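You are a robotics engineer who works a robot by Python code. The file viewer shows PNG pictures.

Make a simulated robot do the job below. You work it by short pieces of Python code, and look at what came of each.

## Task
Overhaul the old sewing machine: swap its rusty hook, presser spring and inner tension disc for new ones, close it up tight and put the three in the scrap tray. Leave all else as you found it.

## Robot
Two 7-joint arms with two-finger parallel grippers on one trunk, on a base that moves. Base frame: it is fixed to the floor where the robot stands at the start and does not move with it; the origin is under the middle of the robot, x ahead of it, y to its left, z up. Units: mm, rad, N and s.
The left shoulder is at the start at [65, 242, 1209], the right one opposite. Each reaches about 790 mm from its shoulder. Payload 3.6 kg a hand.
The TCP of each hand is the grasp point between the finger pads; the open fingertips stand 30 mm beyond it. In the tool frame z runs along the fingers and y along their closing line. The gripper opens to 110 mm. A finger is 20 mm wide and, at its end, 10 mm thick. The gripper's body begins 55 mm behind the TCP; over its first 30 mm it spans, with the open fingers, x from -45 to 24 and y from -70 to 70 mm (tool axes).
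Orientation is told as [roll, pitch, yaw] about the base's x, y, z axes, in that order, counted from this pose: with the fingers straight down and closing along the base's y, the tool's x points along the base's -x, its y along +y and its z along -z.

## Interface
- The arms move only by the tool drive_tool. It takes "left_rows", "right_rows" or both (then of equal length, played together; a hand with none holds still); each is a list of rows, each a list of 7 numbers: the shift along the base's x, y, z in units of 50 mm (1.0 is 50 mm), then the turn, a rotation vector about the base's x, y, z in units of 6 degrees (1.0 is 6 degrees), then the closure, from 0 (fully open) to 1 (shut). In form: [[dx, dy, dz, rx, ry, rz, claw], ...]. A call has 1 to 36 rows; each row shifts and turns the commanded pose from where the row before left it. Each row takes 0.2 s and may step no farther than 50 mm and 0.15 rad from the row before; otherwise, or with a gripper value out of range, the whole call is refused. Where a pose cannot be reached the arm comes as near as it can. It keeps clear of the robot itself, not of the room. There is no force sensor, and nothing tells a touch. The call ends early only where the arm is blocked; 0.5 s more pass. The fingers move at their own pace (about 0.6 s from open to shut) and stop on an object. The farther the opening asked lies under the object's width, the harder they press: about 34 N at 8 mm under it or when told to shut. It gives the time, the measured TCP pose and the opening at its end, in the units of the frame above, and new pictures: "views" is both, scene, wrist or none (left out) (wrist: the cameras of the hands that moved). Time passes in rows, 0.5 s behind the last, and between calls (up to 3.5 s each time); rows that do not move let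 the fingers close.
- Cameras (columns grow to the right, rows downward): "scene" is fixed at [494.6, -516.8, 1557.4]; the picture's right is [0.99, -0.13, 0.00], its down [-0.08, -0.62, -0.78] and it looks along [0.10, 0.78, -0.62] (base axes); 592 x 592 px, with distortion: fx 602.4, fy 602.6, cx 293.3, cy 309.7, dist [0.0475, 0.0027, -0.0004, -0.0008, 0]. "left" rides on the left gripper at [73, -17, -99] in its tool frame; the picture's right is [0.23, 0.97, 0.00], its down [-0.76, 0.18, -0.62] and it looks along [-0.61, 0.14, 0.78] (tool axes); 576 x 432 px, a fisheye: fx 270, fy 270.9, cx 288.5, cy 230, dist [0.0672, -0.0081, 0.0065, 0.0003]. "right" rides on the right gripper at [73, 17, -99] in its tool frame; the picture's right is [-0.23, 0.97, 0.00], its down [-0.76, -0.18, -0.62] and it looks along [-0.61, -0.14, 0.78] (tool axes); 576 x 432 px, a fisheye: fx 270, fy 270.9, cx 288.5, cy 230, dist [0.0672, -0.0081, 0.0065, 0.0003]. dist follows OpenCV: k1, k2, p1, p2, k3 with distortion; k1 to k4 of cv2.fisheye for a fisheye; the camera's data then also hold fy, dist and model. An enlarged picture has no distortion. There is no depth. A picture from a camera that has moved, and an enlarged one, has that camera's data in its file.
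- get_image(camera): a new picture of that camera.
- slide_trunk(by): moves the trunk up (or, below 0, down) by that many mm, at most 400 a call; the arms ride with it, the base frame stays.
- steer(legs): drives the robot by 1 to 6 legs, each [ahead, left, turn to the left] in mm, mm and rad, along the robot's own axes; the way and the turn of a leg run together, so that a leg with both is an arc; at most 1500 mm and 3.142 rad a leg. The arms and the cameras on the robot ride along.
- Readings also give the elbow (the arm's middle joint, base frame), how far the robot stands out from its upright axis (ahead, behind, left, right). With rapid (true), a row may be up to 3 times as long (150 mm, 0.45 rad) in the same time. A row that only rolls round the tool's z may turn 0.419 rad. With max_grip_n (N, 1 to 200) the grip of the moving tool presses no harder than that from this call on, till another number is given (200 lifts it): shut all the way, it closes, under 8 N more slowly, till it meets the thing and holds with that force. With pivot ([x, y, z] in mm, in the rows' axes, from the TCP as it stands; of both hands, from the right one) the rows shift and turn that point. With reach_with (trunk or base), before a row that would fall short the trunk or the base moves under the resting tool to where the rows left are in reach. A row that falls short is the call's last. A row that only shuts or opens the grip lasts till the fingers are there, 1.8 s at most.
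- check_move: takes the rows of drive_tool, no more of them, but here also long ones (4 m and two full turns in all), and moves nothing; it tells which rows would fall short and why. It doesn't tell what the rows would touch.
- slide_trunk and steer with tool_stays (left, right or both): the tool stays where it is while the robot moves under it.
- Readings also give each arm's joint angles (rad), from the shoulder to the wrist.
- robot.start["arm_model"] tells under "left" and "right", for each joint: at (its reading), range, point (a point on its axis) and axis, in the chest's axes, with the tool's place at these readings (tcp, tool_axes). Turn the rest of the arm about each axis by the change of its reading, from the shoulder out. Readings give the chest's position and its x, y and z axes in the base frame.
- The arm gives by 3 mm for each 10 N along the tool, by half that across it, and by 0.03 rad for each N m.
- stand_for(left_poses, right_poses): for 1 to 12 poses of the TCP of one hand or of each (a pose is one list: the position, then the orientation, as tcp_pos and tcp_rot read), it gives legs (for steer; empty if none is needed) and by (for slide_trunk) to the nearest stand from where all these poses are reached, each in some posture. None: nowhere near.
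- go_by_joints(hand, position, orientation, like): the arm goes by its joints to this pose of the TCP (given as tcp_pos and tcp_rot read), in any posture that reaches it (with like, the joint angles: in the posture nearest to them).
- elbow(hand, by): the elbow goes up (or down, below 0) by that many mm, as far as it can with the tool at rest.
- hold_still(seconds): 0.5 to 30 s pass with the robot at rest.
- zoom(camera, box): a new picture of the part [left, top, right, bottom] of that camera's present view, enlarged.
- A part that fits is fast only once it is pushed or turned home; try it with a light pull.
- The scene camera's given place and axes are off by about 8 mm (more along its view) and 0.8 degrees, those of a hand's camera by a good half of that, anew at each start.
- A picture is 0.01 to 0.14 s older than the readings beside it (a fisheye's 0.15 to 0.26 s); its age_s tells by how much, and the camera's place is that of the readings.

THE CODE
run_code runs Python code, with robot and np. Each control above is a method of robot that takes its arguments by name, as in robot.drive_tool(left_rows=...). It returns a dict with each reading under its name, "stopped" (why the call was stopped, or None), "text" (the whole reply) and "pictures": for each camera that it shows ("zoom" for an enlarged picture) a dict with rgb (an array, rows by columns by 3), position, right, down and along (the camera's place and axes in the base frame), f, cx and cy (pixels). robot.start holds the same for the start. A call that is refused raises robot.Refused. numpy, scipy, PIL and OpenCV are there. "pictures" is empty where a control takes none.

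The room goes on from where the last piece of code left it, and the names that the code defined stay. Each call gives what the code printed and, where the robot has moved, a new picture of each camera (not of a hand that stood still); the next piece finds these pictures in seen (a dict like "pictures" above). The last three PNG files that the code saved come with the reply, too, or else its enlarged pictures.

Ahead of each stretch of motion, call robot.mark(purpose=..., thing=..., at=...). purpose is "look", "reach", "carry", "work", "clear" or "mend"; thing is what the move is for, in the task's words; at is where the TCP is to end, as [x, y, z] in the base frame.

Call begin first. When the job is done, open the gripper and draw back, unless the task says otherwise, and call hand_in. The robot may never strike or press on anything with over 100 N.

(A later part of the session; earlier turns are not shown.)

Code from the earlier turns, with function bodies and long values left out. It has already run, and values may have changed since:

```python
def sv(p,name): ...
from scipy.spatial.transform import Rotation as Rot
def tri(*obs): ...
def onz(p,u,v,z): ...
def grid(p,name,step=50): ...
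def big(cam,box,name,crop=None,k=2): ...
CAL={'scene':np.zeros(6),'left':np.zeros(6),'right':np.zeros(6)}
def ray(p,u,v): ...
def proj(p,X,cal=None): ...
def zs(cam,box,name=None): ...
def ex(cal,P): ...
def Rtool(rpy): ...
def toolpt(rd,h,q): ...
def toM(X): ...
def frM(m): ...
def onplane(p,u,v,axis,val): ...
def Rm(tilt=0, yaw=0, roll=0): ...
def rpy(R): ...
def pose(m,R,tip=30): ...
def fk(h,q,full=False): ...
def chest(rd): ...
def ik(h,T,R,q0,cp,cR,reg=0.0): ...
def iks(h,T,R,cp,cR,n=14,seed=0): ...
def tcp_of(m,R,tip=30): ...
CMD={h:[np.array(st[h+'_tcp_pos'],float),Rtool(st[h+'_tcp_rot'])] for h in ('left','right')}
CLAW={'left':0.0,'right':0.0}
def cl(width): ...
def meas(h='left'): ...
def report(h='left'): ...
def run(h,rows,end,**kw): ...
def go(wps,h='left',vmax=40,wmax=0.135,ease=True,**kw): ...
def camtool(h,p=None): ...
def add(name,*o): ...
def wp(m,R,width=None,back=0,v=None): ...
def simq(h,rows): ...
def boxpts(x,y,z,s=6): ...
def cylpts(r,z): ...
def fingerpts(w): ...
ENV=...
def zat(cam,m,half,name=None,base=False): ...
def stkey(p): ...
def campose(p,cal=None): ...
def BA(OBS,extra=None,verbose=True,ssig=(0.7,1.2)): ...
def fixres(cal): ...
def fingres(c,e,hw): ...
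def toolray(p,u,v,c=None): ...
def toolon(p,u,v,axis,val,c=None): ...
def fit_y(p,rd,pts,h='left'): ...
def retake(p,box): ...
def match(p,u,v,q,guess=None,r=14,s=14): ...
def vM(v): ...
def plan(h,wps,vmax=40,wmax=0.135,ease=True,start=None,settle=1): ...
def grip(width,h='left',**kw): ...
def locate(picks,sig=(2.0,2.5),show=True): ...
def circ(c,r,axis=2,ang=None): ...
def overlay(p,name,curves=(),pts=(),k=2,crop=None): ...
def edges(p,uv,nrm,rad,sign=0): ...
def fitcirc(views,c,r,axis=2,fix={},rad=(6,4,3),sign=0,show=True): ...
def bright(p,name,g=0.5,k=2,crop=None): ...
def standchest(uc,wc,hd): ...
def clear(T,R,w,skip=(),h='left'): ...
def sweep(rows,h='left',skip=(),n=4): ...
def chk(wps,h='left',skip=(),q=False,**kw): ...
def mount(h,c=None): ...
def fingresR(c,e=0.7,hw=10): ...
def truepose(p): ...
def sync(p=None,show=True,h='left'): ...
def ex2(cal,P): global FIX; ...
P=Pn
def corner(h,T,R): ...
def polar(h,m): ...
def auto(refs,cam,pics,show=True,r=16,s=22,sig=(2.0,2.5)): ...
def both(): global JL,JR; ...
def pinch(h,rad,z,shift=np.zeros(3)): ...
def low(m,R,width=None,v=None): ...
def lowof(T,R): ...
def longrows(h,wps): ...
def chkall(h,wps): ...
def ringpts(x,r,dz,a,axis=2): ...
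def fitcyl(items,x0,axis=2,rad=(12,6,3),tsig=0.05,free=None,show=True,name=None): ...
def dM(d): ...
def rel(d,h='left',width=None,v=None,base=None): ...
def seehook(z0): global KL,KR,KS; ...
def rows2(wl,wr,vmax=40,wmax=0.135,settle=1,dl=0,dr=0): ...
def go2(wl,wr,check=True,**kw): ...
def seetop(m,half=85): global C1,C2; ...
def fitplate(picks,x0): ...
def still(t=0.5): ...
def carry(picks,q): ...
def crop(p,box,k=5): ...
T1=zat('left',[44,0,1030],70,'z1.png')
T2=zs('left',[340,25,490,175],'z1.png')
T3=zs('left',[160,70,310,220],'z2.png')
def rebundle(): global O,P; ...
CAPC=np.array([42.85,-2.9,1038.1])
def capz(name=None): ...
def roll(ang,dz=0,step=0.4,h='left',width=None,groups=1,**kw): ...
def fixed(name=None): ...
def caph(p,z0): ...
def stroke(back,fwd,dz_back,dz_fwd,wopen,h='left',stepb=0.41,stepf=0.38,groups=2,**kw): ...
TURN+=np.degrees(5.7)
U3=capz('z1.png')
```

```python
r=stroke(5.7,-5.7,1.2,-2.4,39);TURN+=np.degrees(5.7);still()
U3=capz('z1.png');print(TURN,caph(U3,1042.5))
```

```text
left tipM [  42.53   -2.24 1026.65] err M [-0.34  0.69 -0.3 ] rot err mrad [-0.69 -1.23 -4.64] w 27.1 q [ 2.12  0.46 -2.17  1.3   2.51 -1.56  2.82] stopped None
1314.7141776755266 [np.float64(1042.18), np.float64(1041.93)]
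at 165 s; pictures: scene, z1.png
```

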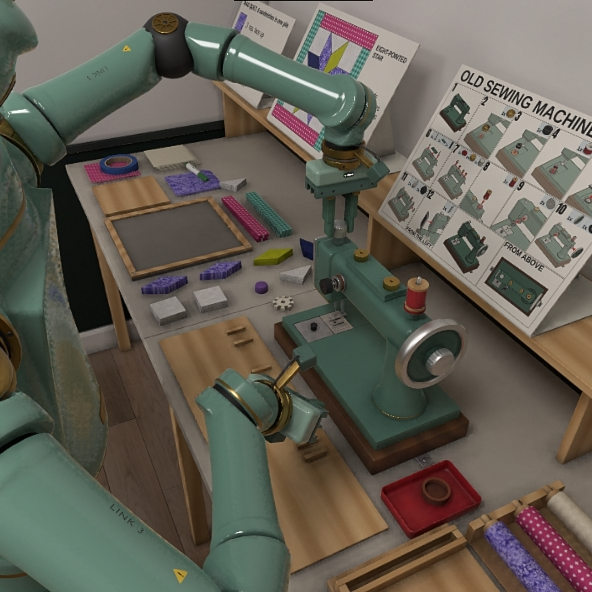

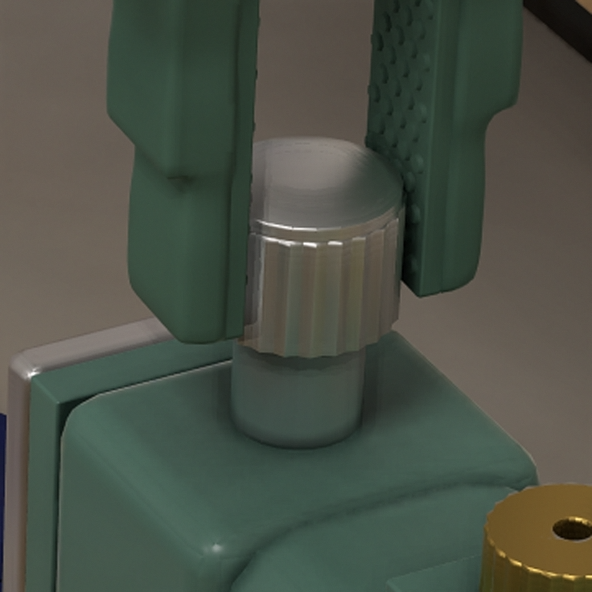

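```python
r=stroke(5.7,-5.7,1.5,-2.4,39);TURN+=np.degrees(5.7);still()
U3=capz('z1.png');print(TURN,caph(U3,1043.4))
```

```text
left tipM [  41.4    -2.99 1027.75] err M [-1.36 -0.12 -0.1 ] rot err mrad [ 0.14  3.16 -0.64] w 27.1 q [ 2.12  0.45 -2.19  1.29  2.53 -1.56  2.81] stopped None
1641.3001209000959 [np.float64(1044.27), np.float64(1045.45)]
at 174 s; pictures: scene, z1.png
```

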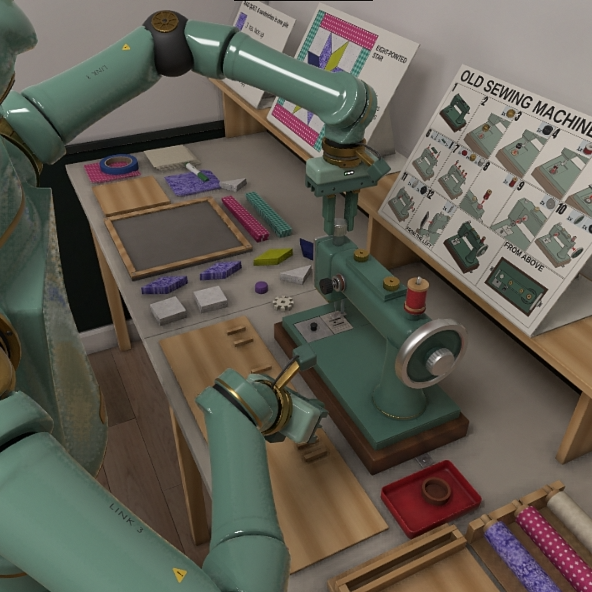

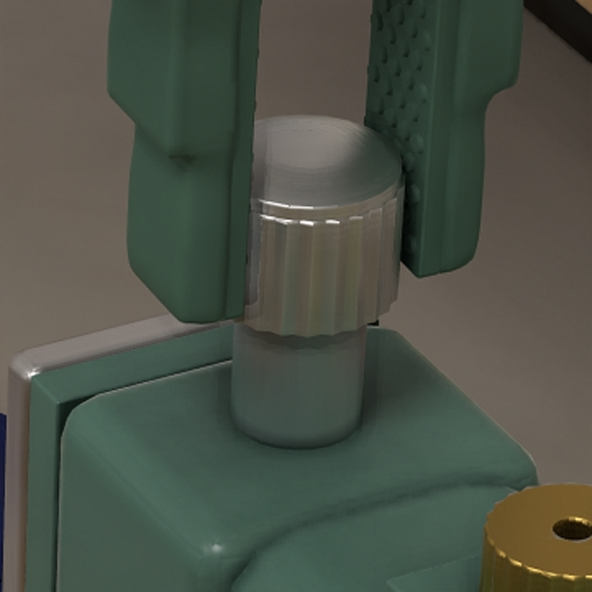

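```python
CAP_FREE=[CMD['left'][0].copy(),CMD['left'][1].copy()]
V0=zs('left',[235,135,365,265])
robot.mark(purpose='carry',thing='cap over the presser spring',at=(CMD['left'][0]+[0,0,45]).tolist())
r=go([rel([0,0,14],v=5),rel([0,0,45],v=10)],settle=0);still()
U4=zat('scene',[43,-3,1045],34,'z1.png');V1=zs('left',[235,95,365,265],'z2.png')
```

```text
left tipM [  43.2    -3.29 1073.65] err M [ 0.44 -0.42  0.8 ] rot err mrad [0.14 3.16 0.36] w 27.1 q [ 2.19  0.44 -2.17  1.25  2.62 -1.67  2.83] stopped None
at 176 s; pictures: scene, left, z1.png, z2.png
```

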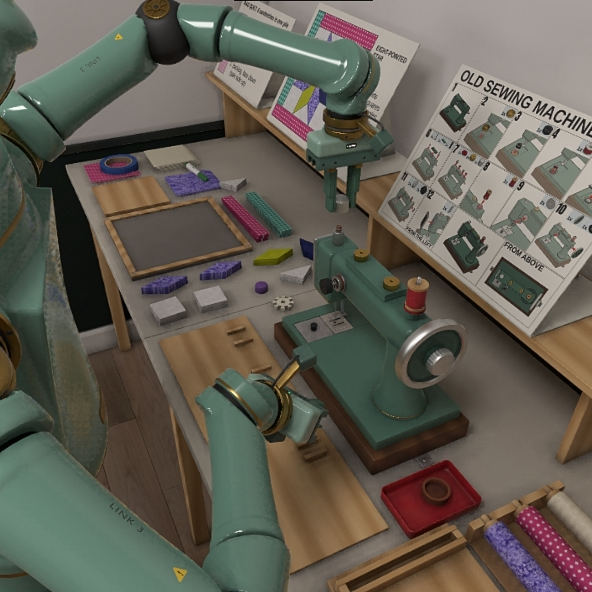

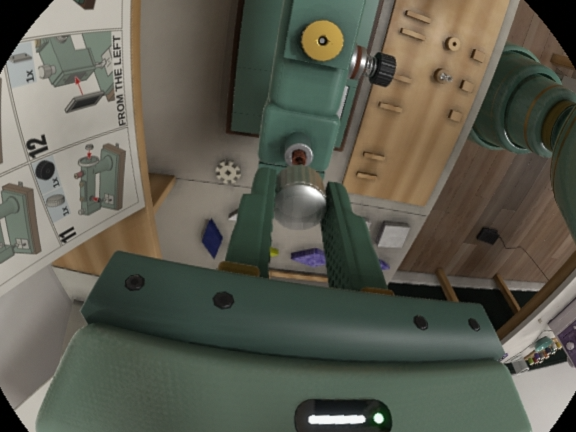

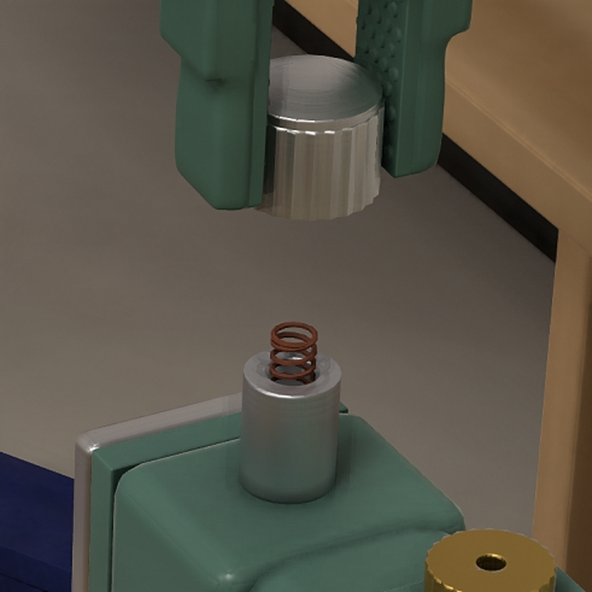

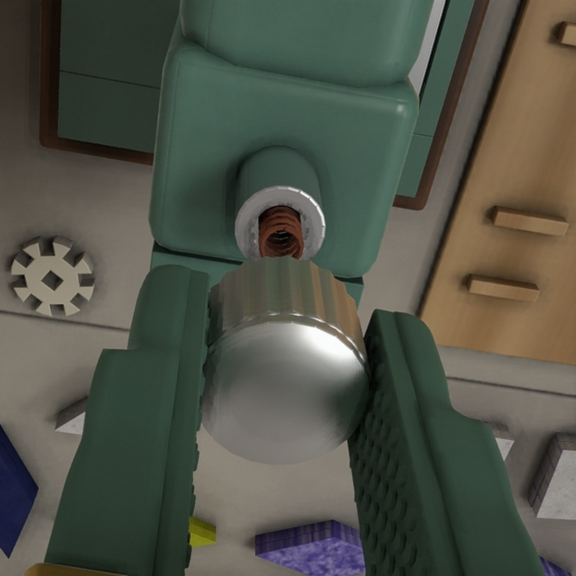

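```python
V2=zs('left',[160,10,490,210])
REFH=[(T2,'holder2',346,396),(T2,'springtop',279,486),(T2,'brass1',131,264),(T3,'gear2',169,320),(T3,'bedBL',250,177),(T1,'boardBL',287,434)]
V3=zs('left',[280,0,480,150]);V4=zs('left',[200,100,420,240])
c_=auto(REFH,'left',[V3,V4,V1])
U5=zat('scene',[43,-3,1030],14);V5=zat('left',[43,-3,1030],24)
xn=fitcyl([(U5,'5',0,(150,390)),(V5,'5',0,(-200,20))],[42.85,-2.9,1027.5,0,0,9.5],free=[0,1,2,5],name=1)
print('spring top',onplane(U4,294,331,0,xn[0]))
ENV['cap']=([33,-13,1000],[53,7,1027.5]);ENV['brass']=([28,-190,1000],[58,-65,1027])
RS=Rm(55,35,180)
dS=np.array([np.cos(np.radians(35)),np.sin(np.radians(35)),0])
wr=[low([-110,-170,1000],Rm(52,30,180),24),low([-30,-58,1056],RS,24),low(np.array([42.85,-2.9,1040])-20*dS,RS,24,v=20)]
wl=[rel([0,85,8])]
rl,rr,el,er=rows2(wl,wr);print(robot.check_move(left_rows=rl,right_rows=rr)['text']);sweep(rr,'right')
print(clear(*low([44,-2,1029],RS)[:2],9,h='right')[:5])
```

```text
[('holder2', np.float64(435.0), np.float64(236.1)), ('brass1', np.float64(96.8), np.float64(277.0)), ('gear2', np.float64(81.3), np.float64(312.5)), ('bedBL', np.float64(87.7), np.float64(206.7))]
station [-0.36  1.27  1.03  1.2   0.4   0.69] res [ 0.2  0.  -0.   0.3  0.4 -0.1 -0.5 -0.4]
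left cam-based tip [  44.03   -1.75 1072.91] minus cmd [1.25 1.14 0.06] rot [ 0.49  2.15 -0.43]
centre [  42.89   -2.64 1027.4 ] tilt deg [0. 0.] more [9.77] median px 0.48
spring top [  42.89   -2.96 1036.67]
every row is in reach
clearance [(16.8, ('fing', 'cap'), 12), (22.0, ('fing', 'arm'), 12), (27.2, ('fing', 'brass'), 10), (37.0, ('fing', 'head'), 12)]
[(1.5, 'fing', 'cap'), (19.5, 'fing', 'arm'), (26.0, 'fing', 'head'), (33.4, 'fing', 'brass'), (40.0, 'body', 'brass')]
at 176 s; pictures: scene, z1.png, z2.png
```

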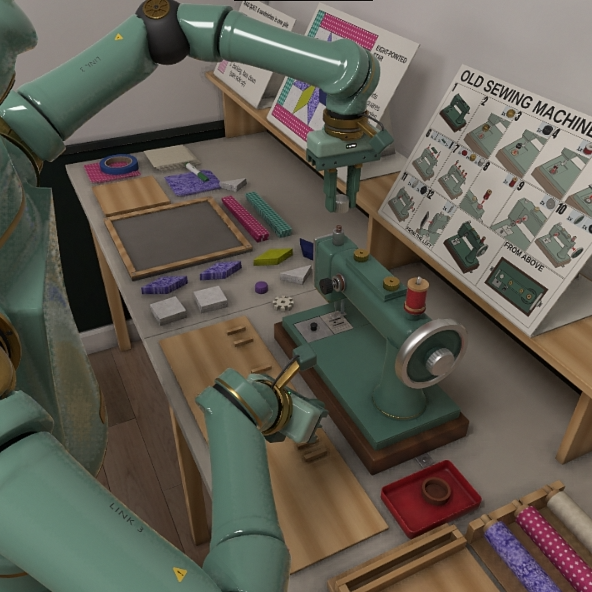

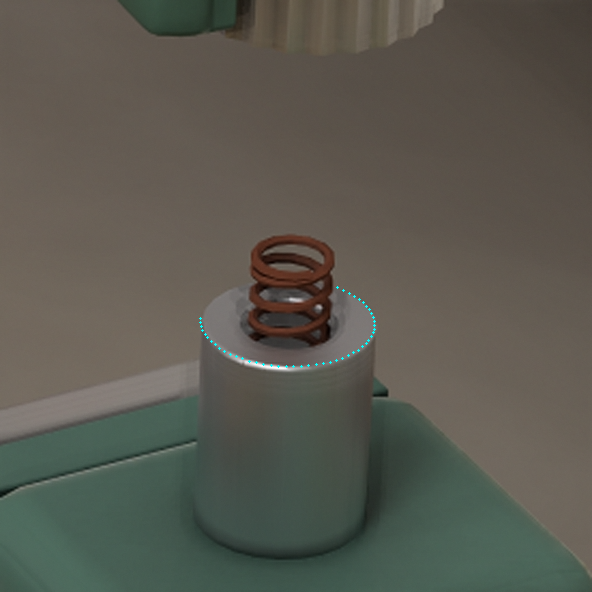

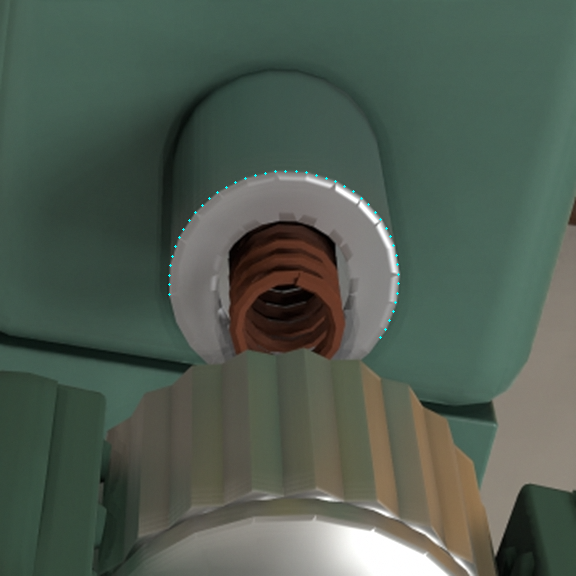

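```python
import inspect
print(CMD, CLAW)
report('left'); report('right')
from PIL import Image
for i,c in enumerate(['scene','left','right']):
    p=robot.get_image(camera=c)['pictures'][c]
    Image.fromarray(p['rgb']).save(f'z{i+1}.png')
```

```text
{'left': [array([ 678.35,  367.86, 1103.8 ]), array([[ 0.27, -0.96,  0.  ],
       [-0.96, -0.27,  0.  ],
       [ 0.  ,  0.  , -1.  ]])], 'right': [array([583.23,  66.59, 918.07]), array([[ 0.46,  0.69,  0.55],
       [ 0.45, -0.72,  0.53],
       [ 0.77,  0.  , -0.64]])]} {'left': 1.0, 'right': 1.0}
left tipM [  43.42   -3.26 1073.35] err M [ 0.66 -0.39  0.5 ] rot err mrad [0.14 3.16 0.36] w 27.1 q [ 2.19  0.44 -2.17  1.25  2.62 -1.67  2.83] stopped None
right tipM [-121.52 -247.61  897.19] err M [ 2.56 -0.45 -0.77] rot err mrad [ 6.93 -0.76 -4.33] w 0.1 q [ 1.07  0.79 -1.52  2.24  0.55 -1.17 -1.73] stopped None
at 176 s; pictures: z1.png, z2.png, z3.png
```

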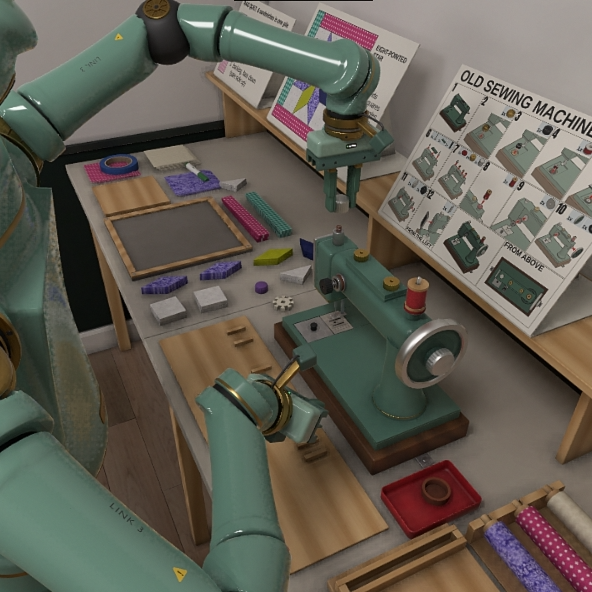

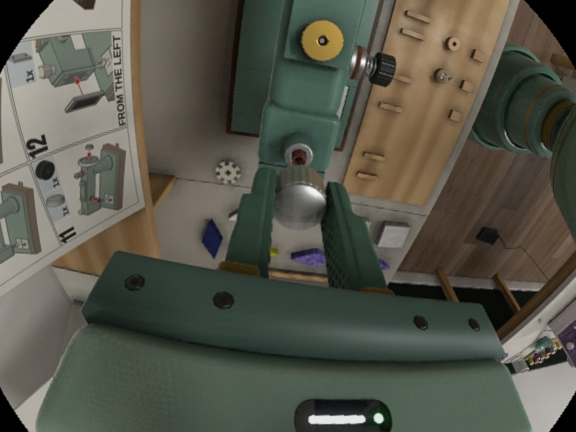

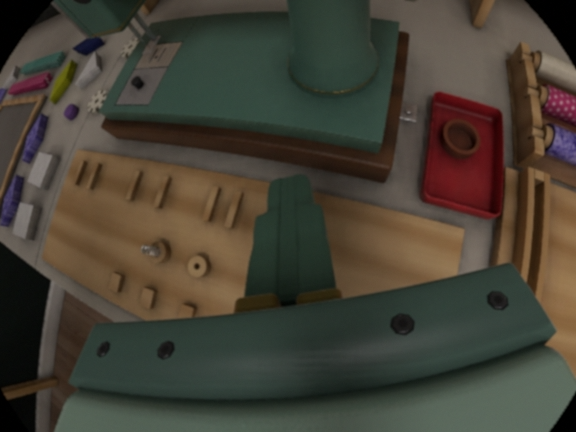

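```python
a=zs('scene',[372,60,592,340],'z1.png')
b=zs('left',[0,60,170,310],'z2.png')
c=zs('left',[255,120,345,200],'z3.png')
```

```text
at 176 s; pictures: z1.png, z2.png, z3.png
```

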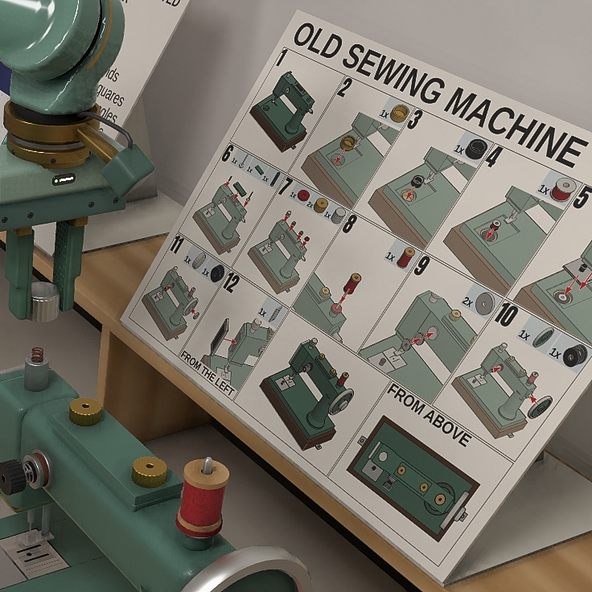

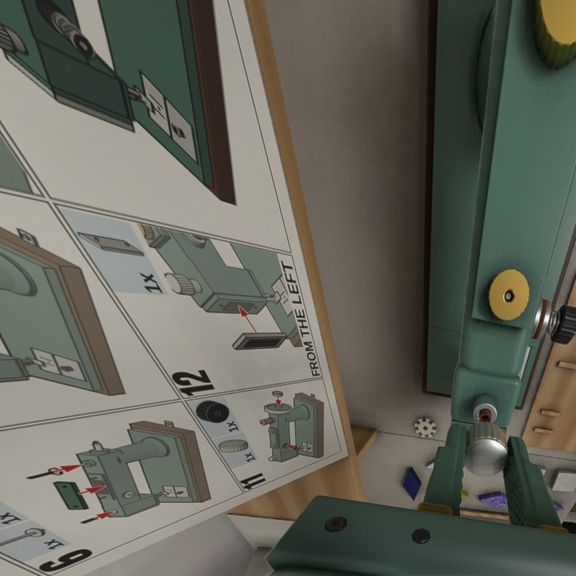

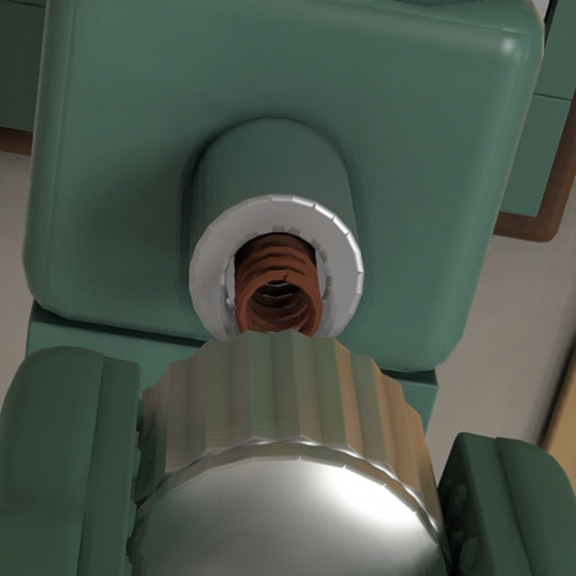

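```python
print(dS, [ (toM(w[0]+30*w[1][:,2]), w[2:]) for w in wr], [ (toM(w[0]+30*w[1][:,2]), w[2:]) for w in wl])
chk(wr,'right',q=True); chk(wl,'left')
robot.mark(purpose='reach',thing='rusty presser spring',at=[float(x) for x in wr[-1][0]])
r=go2(wl,wr)
still()
pS=zat('scene',[42.85,-2.9,1035],45,'z1.png')
pR=zat('right',[42.85,-2.9,1035],45,'z2.png')
pL=zat('left',[42.85,-2.9,1035],45,'z3.png')
```

```text
[0.82 0.57 0.  ] [(array([-104.67, -166.92, 1007.88]), (0.7818181818181819,)), (array([ -25.3 ,  -54.71, 1064.19]), (0.7818181818181819,)), (array([  31.17,  -11.08, 1048.19]), (0.7818181818181819, 20))] [(array([  42.85,   82.1 , 1080.85]), (None,))]
13 rows: every row is in reach
clearance [(16.8, ('fing', 'cap'), 12), (22.0, ('fing', 'arm'), 12), (27.2, ('fing', 'brass'), 10), (37.0, ('fing', 'head'), 12)]
    [ 1.11  0.76 -1.52  2.26  0.62 -1.23 -1.73] 0.0
    [ 1.33  0.55 -1.43  2.26  0.94 -1.44 -1.67] 0.0
    [ 1.44  0.25 -1.39  1.92  1.01 -1.35 -1.81] 0.0
    [ 1.47  0.07 -1.39  1.61  1.   -1.21 -1.96] 0.0
    [ 1.47 -0.01 -1.4   1.46  1.   -1.13 -2.04] 0.0
5 rows: every row is in reach
clearance [(46.7, ('fing', 'cap'), 1), (64.0, ('fing', 'arm'), 1), (71.2, ('fing', 'head'), 1), (80.9, ('fing', 'brass'), 1)]
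left tipM [  41.37   83.73 1082.65] err M [-1.39  1.59  1.8 ] rot err mrad [0.14 3.16 0.36] w 27.1 q [ 2.24  0.64 -2.19  1.33  2.58 -1.72  2.74] stopped None
right tipM [  32.67  -10.44 1047.4 ] err M [ 1.51  0.7  -0.75] rot err mrad [ 1.86  5.77 -6.05] w 23.8 q [ 1.48 -0.01 -1.41  1.45  0.99 -1.12 -2.03] stopped None
at 179 s; pictures: scene, right, left, z1.png, z2.png, z3.png
```

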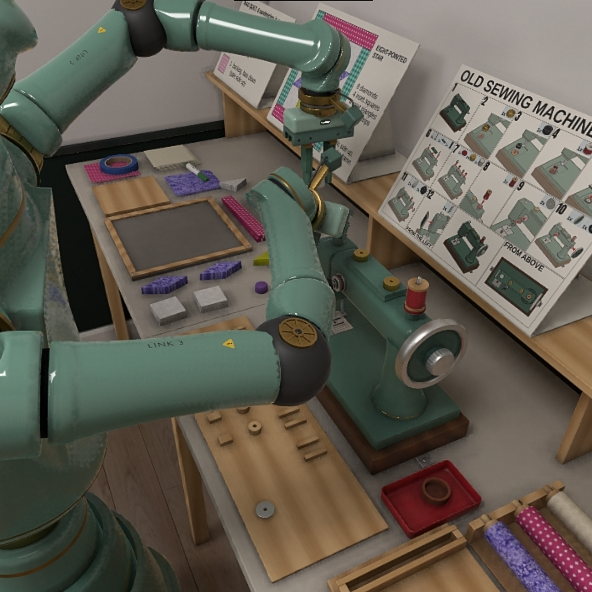

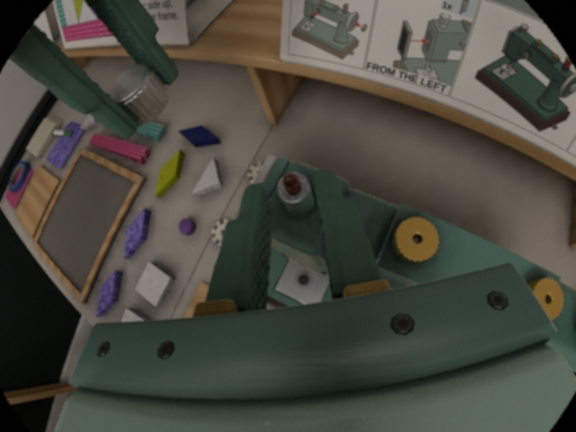

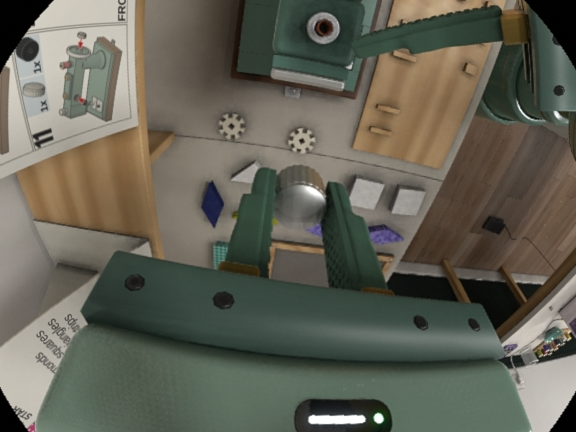

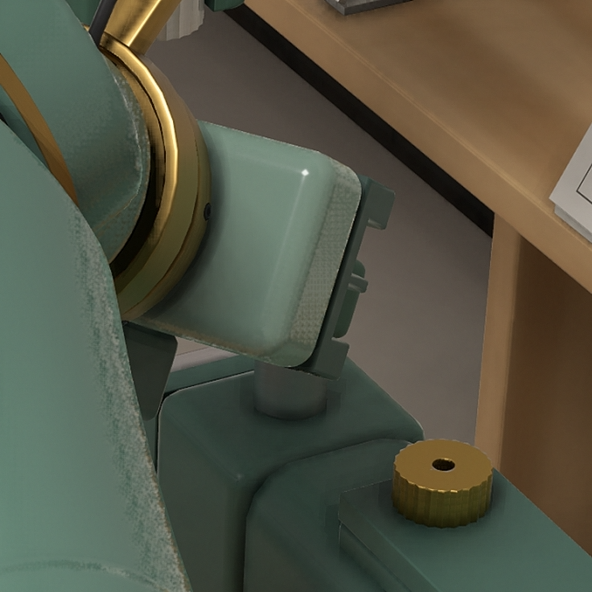

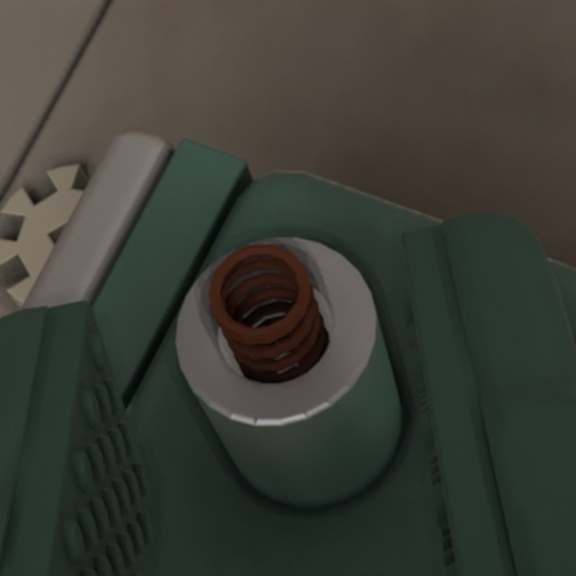

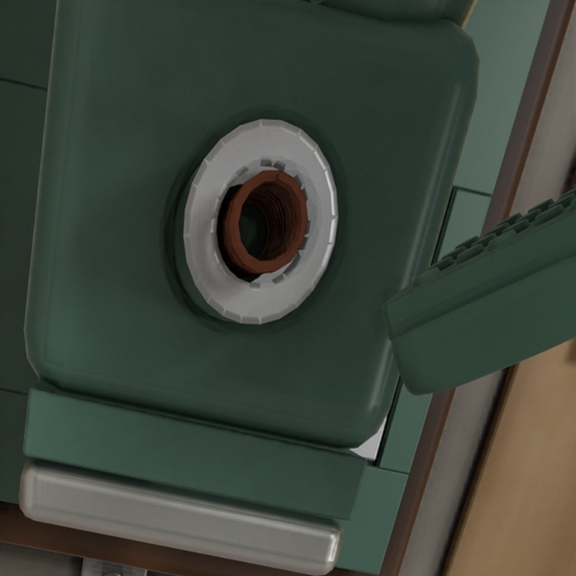

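```python
print({k:toM(v).round(1) for k,v in P.items()})
print([(n) for p,n,u,v in REFH])
print(CAL.keys())
```

```text
{'hooktop': array([-231.7, -191.9,  776.7]), 'springtop': array([-184.3,  -84.9,  797.3]), 'holder2': array([-184.5, -139.7,  775.5]), 'knob': array([ -0.1,   0.1, 829.1]), 'pFL': array([-27.8,  30.7, 818.2]), 'pFR': array([-28. , -30.9, 818.1]), 'pBR': array([ 27.8, -30.6, 818.2]), 'pBL': array([ 28. ,  30.7, 818.2]), 'nBR': array([ 71.7, -30.9, 818.2]), 'nhole': array([ 47.1,   0.1, 818.3]), 'bedFL': array([-38.8,  59.9, 818.2]), 'bedFR': array([ -39.3, -289.6,  818. ]), 'gear1': array([ 12.7, 166.3, 767.6]), 'disc': array([-231.4, -290.6,  767.7]), 'boardBL': array([-77.8, 164.5, 762. ]), 'boltR': array([  40.8, -318. ,  766.7]), 'boardBR': array([ -78.5, -394.8,  761.8]), 'nutF': array([-21.9, -69.8, 970.5]), 'goldR': array([ 12.6, -30. , 900.4]), 'goldL': array([ 11.7,  19.6, 901.7]), 'floor1': array([-434.8, -482.9,   -0.9]), 'gear2': array([134.2, 158.5, 767.3]), 'boltL': array([ 43. ,  87.4, 762.8]), 'bobbin': array([ -0.4,   0.2, 812.5]), 'nFR': array([ 29.8, -30.7, 818.2]), 'nFL': array([ 29.7,  30.8, 818.1]), 'rFL': array([-29.1,  31.8, 818.1]), 'rFR': array([-29.6, -31.7, 818.2]), 'bob2': array([ -0.9,   0.2, 812.3]), 'bedBL': array([124.3,  60. , 818.2]), 'brass1': array([  42.9,  -80.2, 1026.6]), 'captop': array([  43. ,   -3.2, 1038.2])}
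['holder2', 'springtop', 'brass1', 'gear2', 'bedBL', 'boardBL']
dict_keys(['scene', 'left', 'right', ('left', np.float64(265.6), np.float64(304.5), np.float64(1245.9), np.float64(0.606), np.float64(0.141), np.float64(-0.783)), ('left', np.float64(427.1), np.float64(220.9), np.float64(1244.9), np.float64(0.605), np.float64(0.142), np.float64(-0.784)), ('left', np.float64(565.2), np.float64(348.8), np.float64(1013.7), np.float64(0.113), np.float64(-0.108), np.float64(-0.988)), ('right', np.float64(274.5), np.float64(16.3), np.float64(1268.0), np.float64(0.606), np.float64(-0.144), np.float64(-0.782)), ('left', np.float64(565.2), np.float64(348.8), np.float64(1013.7), np.float64(0.112), np.float64(-0.108), np.float64(-0.988)), ('left', np.float64(607.8), np.float64(364.2), np.float64(971.8), np.float64(0.113), np.float64(-0.108), np.float64(-0.988)), ('left', np.float64(464.5), np.float64(426.2), np.float64(943.4), np.float64(0.113), np.float64(-0.117), np.float64(-0.987)), ('left', np.float64(461.2), np.float64(421.4), np.float64(929.0), np.float64(0.126), np.float64(-0.109), np.float64(-0.986)), ('left', np.float64(597.5), np.float64(362.6), np.float64(987.5), np.float64(0.108), np.float64(-0.113), np.float64(-0.988)), ('left', np.float64(462.3), np.float64(420.4), np.float64(936.4), np.float64(0.104), np.float64(-0.114), np.float64(-0.988)), ('left', np.float64(598.9), np.float64(360.6), np.float64(988.0), np.float64(0.11), np.float64(-0.109), np.float64(-0.988)), ('left', np.float64(608.0), np.float64(365.4), np.float64(964.3), np.float64(0.126), np.float64(-0.107), np.float64(-0.986)), ('left', np.float64(607.1), np.float64(363.7), np.float64(966.5), np.float64(0.13), np.float64(-0.105), np.float64(-0.986)), ('left', np.float64(607.9), np.float64(364.7), np.float64(964.6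), np.float64(0.124), np.float64(-0.108), np.float64(-0.986)), ('left', np.float64(588.3), np.float64(464.7), np.float64(961.1), np.float64(-0.105), np.float64(-0.476), np.float64(-0.873)), ('right', np.float64(604.1), np.float64(242.8), np.float64(959.3), np.float64(-0.174), np.float64(0.453), np.float64(-0.875)), ('left', np.float64(589.6), np.float64(455.5), np.float64(945.7), np.float64(-0.112), np.float64(-0.475), np.float64(-0.873)), ('right', np.float64(602.5), np.float64(252.3), np.float64(948.0), np.float64(-0.171), np.float64(0.46), np.float64(-0.871)), ('left', np.float64(588.7), np.float64(451.0), np.float64(942.2), np.float64(-0.106), np.float64(-0.473), np.float64(-0.874)), ('right', np.float64(602.9), np.float64(255.1), np.float64(941.6), np.float64(-0.167), np.float64(0.462), np.float64(-0.871)), ('left', np.float64(590.0), np.float64(452.5), np.float64(947.5), np.float64(-0.109), np.float64(-0.475), np.float64(-0.873)), ('right', np.float64(603.5), np.float64(255.2), np.float64(947.3), np.float64(-0.173), np.float64(0.458), np.float64(-0.872)), ('left', np.float64(589.2), np.float64(452.8), np.float64(966.4), np.float64(-0.109), np.float64(-0.473), np.float64(-0.874)), ('right', np.float64(603.2), np.float64(255.6), np.float64(966.5), np.float64(-0.173), np.float64(0.459), np.float64(-0.872)), ('left', np.float64(564.9), np.float64(491.6), np.float64(963.2), np.float64(-0.11), np.float64(-0.475), np.float64(-0.873)), ('right', np.float64(577.4), np.float64(295.0), np.float64(963.6), np.float64(-0.172), np.float64(0.458), np.float64(-0.872)), ('left', np.float64(564.7), np.float64(509.8), np.float64(975.4), np.float64(-0.114), np.float64(-0.476), np.float64(-0.872)), ('right', np.float64(578.7), np.float64(276.3), np.float64(976.6), np.float64(-0.177), np.float64(0.459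), np.float64(-0.87)), ('right', np.float64(615.5), np.float64(325.4), np.float64(977.8), np.float64(0.033), np.float64(0.182), np.float64(-0.983)), ('right', np.float64(750.4), np.float64(-24.3), np.float64(950.9), np.float64(0.072), np.float64(0.179), np.float64(-0.981)), ('right', np.float64(478.7), np.float64(64.1), np.float64(940.7), np.float64(-0.058), np.float64(0.178), np.float64(-0.982)), ('left', np.float64(564.1), np.float64(510.7), np.float64(975.0), np.float64(-0.113), np.float64(-0.476), np.float64(-0.872)), ('right', np.float64(619.1), np.float64(327.4), np.float64(980.1), np.float64(0.036), np.float64(0.186), np.float64(-0.982)), ('left', np.float64(564.1), np.float64(510.7), np.float64(975.1), np.float64(-0.113), np.float64(-0.476), np.float64(-0.872)), ('left', np.float64(563.7), np.float64(510.3), np.float64(975.4), np.float64(-0.113), np.float64(-0.476), np.float64(-0.872)), ('left', np.float64(581.6), np.float64(404.7), np.float64(997.5), np.float64(0.095), np.float64(-0.118), np.float64(-0.988)), ('left', np.float64(610.6), np.float64(368.3), np.float64(976.9), np.float64(0.103), np.float64(-0.128), np.float64(-0.986)), ('left', np.float64(609.3), np.float64(368.6), np.float64(967.4), np.float64(0.102), np.float64(-0.126), np.float64(-0.987)), ('left', np.float64(462.7), np.float64(425.7), np.float64(946.0), np.float64(0.1), np.float64(-0.129), np.float64(-0.987)), ('left', np.float64(609.1), np.float64(368.8), np.float64(980.3), np.float64(0.094), np.float64(-0.131), np.float64(-0.987)), ('right', np.float64(575.0), np.float64(35.2), np.float64(1036.7), np.float64(0.055), np.float64(0.253), np.float64(-0.966)), ('left', np.float64(608.7), np.float64(368.7), np.float64(980.2), np.float64(0.094), np.float64(-0.131), np.float64(-0.987)), ('right', np.float64(575.0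), np.float64(35.2), np.float64(1036.7), np.float64(0.055), np.float64(0.254), np.float64(-0.966)), ('left', np.float64(738.8), np.float64(325.2), np.float64(1184.1), np.float64(-0.503), np.float64(0.365), np.float64(-0.783)), ('left', np.float64(716.2), np.float64(302.2), np.float64(1202.8), np.float64(-0.304), np.float64(0.546), np.float64(-0.781))])
at 179 s; pictures: none, as the robot has not moved
```

```python
pR=zat('right',[42.85,-2.9,1030],30,'z2.png')
pB=zat('right',[42.9,-80.2,1026.6],30,'z3.png')
overlay(pR,'z1.png',[circ([42.9,-2.7,1027.4],9.75),circ([42.9,-2.7,1036.7],4.7)])
overlay(pB,'z3.png',[circ([42.9,-80.2,1026.6],13)],[[42.9,-80.2,1026.6]],k=1)
pW=zs('right',[190,130,310,280],'z2.png')
for n in ['gear1','gear2','knob','brass1','nhole','boardBL']: print(n,proj(pW,P[n]))
```

```text
gear1 [205.55 397.84]
gear2 [340.49 179.78]
knob [498.45 570.43]
brass1 [950.43 422.79]
nhole [557.67 456.23]
boardBL [117.71 580.24]
at 179 s; pictures: z1.png, z3.png, z2.png
```

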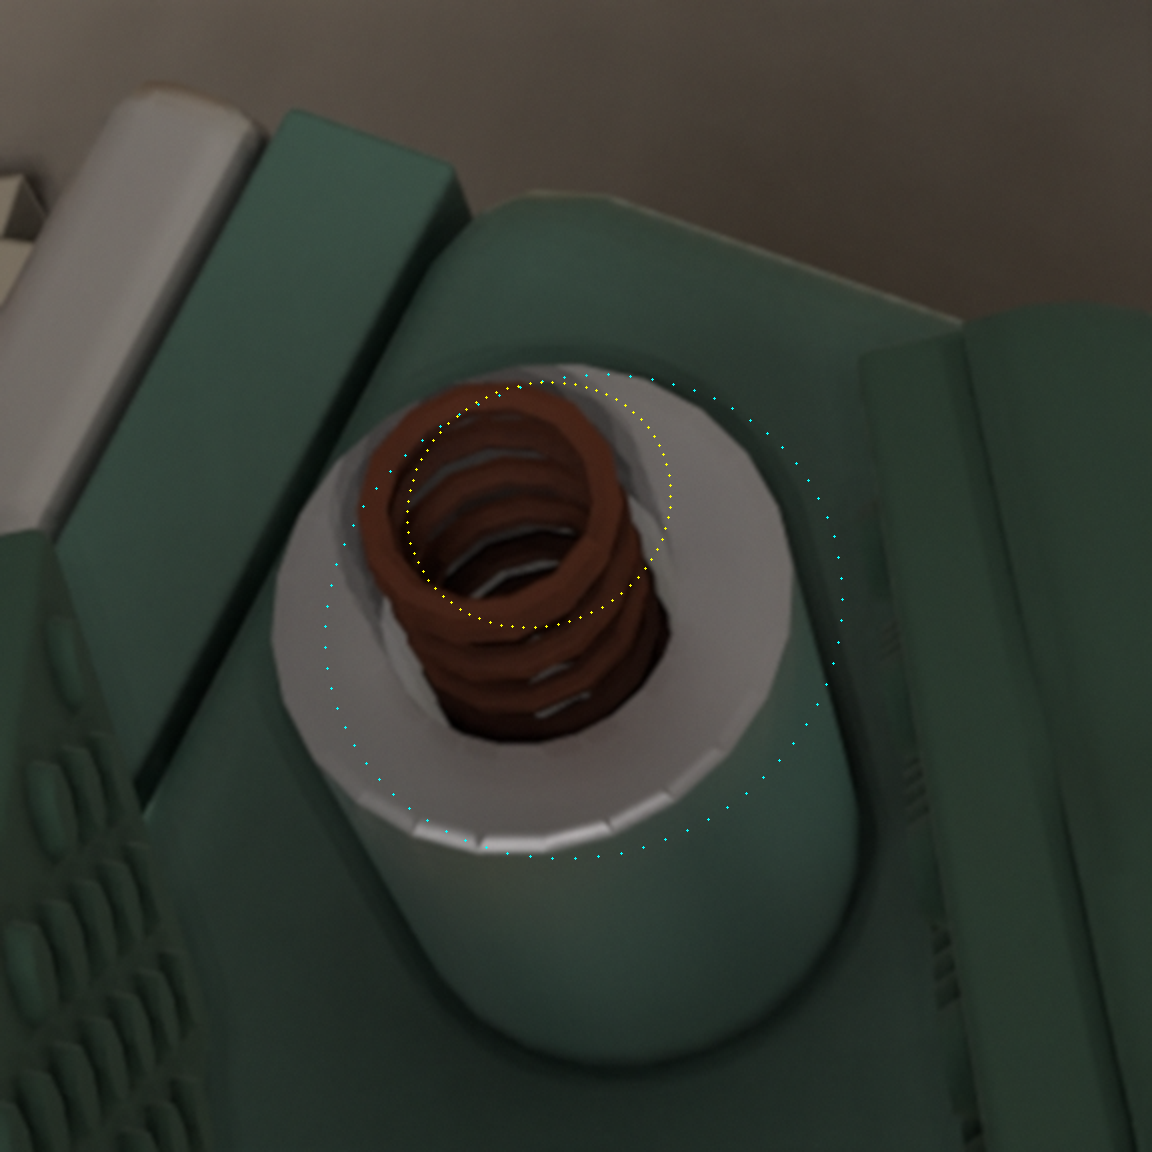

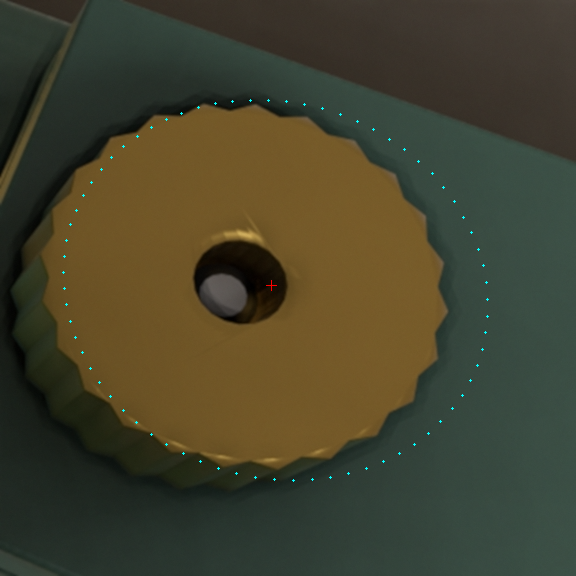

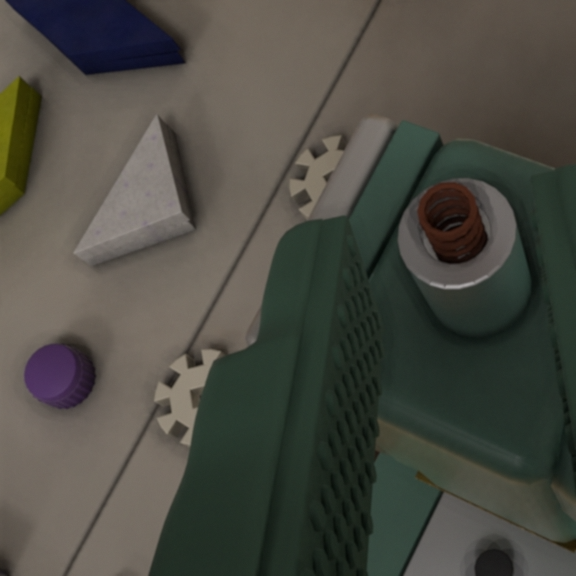

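```python
P['neck']=frM([42.9,-2.7,1027.4])
x=fitcirc([(pR,(0,360))],[42.9-1,-2.7+1.6,1027.4],9.75,fix={2:1027.4},rad=(10,5,3))
uvn=proj(pR,frM(x[:3]));print(uvn)
pK=zat('right',[0,0,829],20,'z1.png')
print(proj(pK,P['knob']))
xs=fitcirc([(pR,(0,360))],[42.9-1,-2.7+1.6,1036.7],4.7,fix={2:1036.7},rad=(8,4,3))
overlay(pR,'z2.png',[circ(x[:3],x[3]),circ(xs[:3],xs[3])],k=1)
pB2=zat('right',[42.9,-170,1026.6],30,'z3.png')
```

```text
centre [  42.49   -0.71 1027.4 ] dia 19.75 rms 0.28
[264.07 301.72]
[284.59 287.51]
centre [  42.16   -1.18 1036.7 ] dia 9.73 rms 0.99
at 179 s; pictures: z1.png, z2.png, z3.png
```

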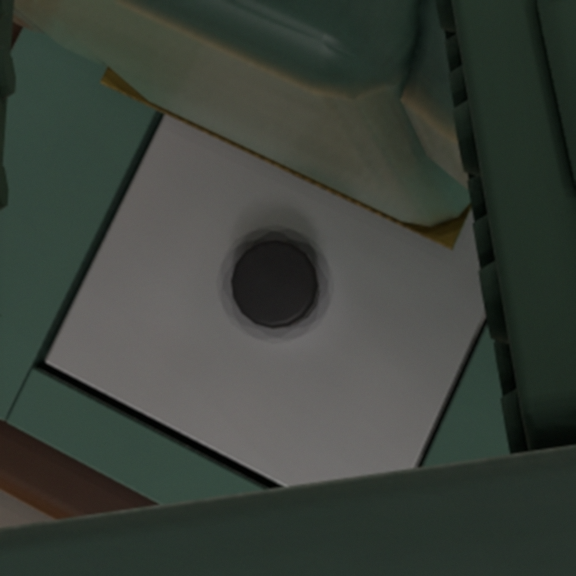

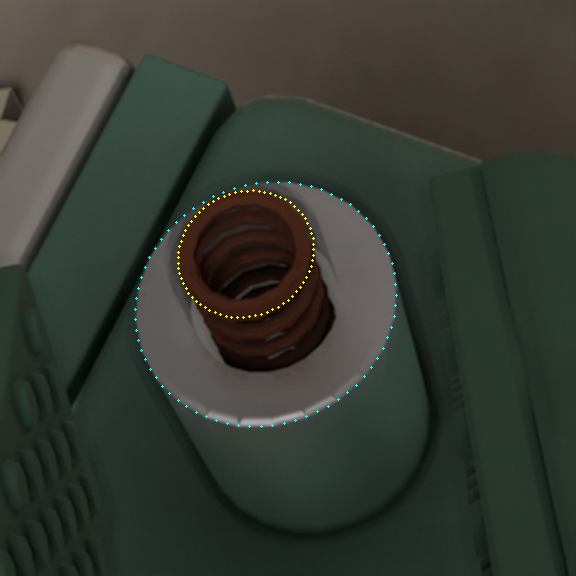

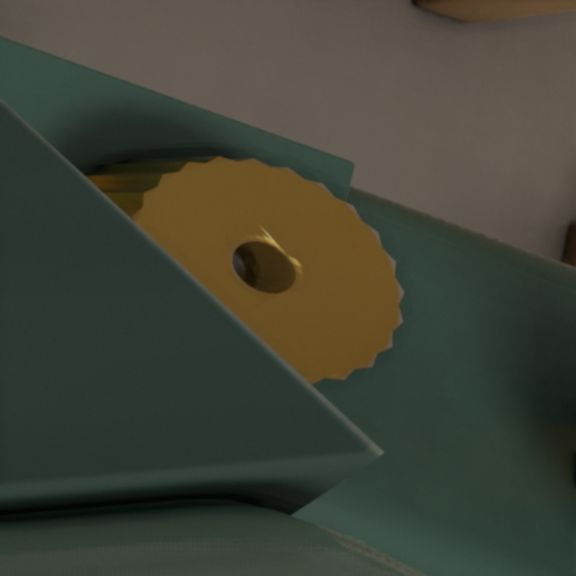

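```python
pG=zs('right',[195,150,275,250],'z1.png')
T,R=locate([(pR,'neck',*uvn),(pB,'brass1',240,281),(pK,'knob',274.5,283.5),(pK,'pFL',46,362)])
print(lowof(T,R), lowof(*CMD['right']))
print('neck in tool',(P['neck']-T)@R)
for n in ['gear1','gear2']: print(n,proj(pG,P[n]))
REFS=[(pR,'neck',*uvn),(pB,'brass1',240,281),(pK,'knob',274.5,283.5)]
# how long is the spring? look at the new one in its holder
a=zat('scene',[-184.35,-84.95,785],18,'z2.png')
b=zat('left',[-184.35,-84.95,785],18,'z3.png')
```

```text
station [ 2.03  0.23 -0.32 -0.65 -0.94  0.27] res [ 0.2  0.3  0.2 -0.3 -0.5  0.5  0.1 -0.4]
right cam-based tip [  33.06  -10.87 1046.79] minus cmd [ 1.84  0.29 -1.39] rot [ 3.78  2.75 -7.07]
[  28.31  -14.09 1038.6 ] [  26.47  -14.37 1040.  ]
neck in tool [-8.58 -1.04 51.56]
gear1 [236.52 476.45]
gear2 [441.49 145.27]
at 179 s; pictures: z1.png, z2.png, z3.png
```

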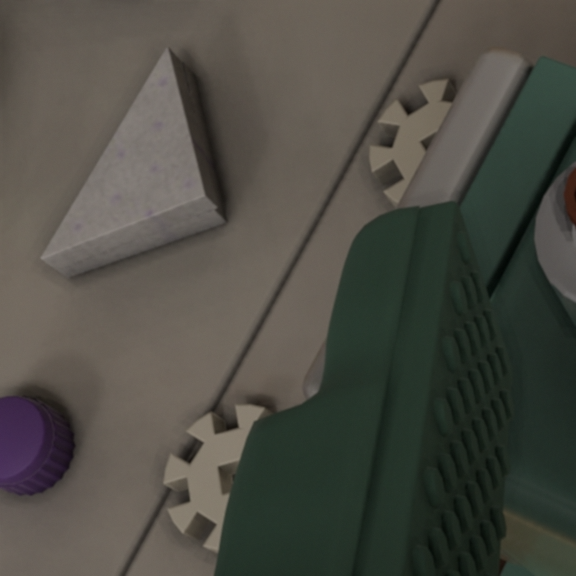

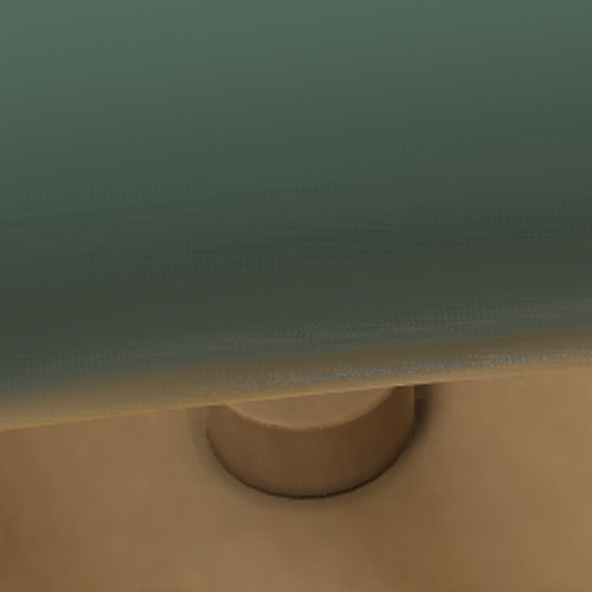

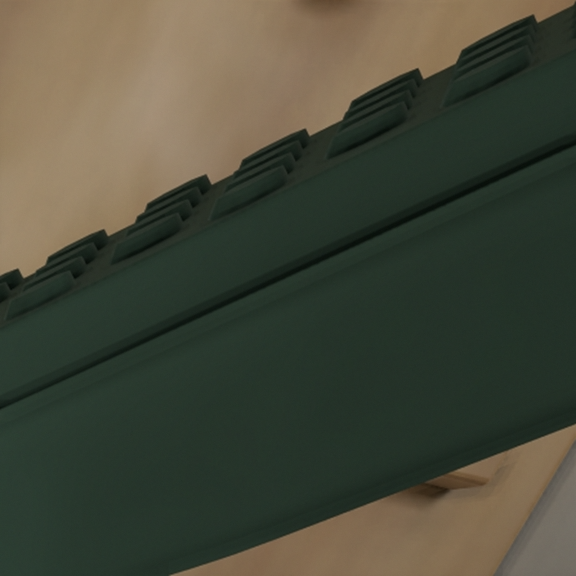

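```python
CMD['right']=[T,R]
NECK=np.array([42.9,-2.7,1027.4])
w=[low(NECK+[0,0,6]-3*dS,RS,24,v=12),low(NECK+[0,0,1.6]+0.5*dS,RS,24,v=6)]
robot.mark(purpose='reach',thing='rusty presser spring',at=[float(x) for x in w[-1][0]])
go(w,h='right')
still()
pR=zat('right',[42.85,-2.9,1030],35,'z2.png')
pL=zat('left',[42.85,-2.9,1030],35,'z3.png')
x=fitcirc([(pR,(0,360))],NECK,9.85,fix={2:1027.4},rad=(10,5,3))
xs=fitcirc([(pR,(0,360))],NECK+[0,0,9.3],4.8,fix={2:1036.7},rad=(10,5,3))
T_,R_=sync(pR)
print('neck in tool',(frM(x[:3])-T_)@R_,'spring top in tool',(frM(xs[:3])-T_)@R_)
```

```text
right tipM [  47.05    1.24 1036.15] err M [-1.    0.31 -1.15] rot err mrad [ 1.96 -4.24  2.48] w 23.8 q [ 1.47 -0.06 -1.42  1.34  0.98 -1.05 -2.09] stopped None
centre [  42.98   -2.42 1027.4 ] dia 19.69 rms 1.26
centre [  42.65   -2.71 1036.7 ] dia 9.64 rms 0.96
right cam-based tip [  48.94    2.25 1037.65] minus cmd [0.91 1.31 0.38] rot [ 0.86 -3.4   2.27]
neck in tool [-12.73   0.37  29.65] spring top in tool [-5.35  0.43 23.98]
at 181 s; pictures: scene, right, z2.png, z3.png
```

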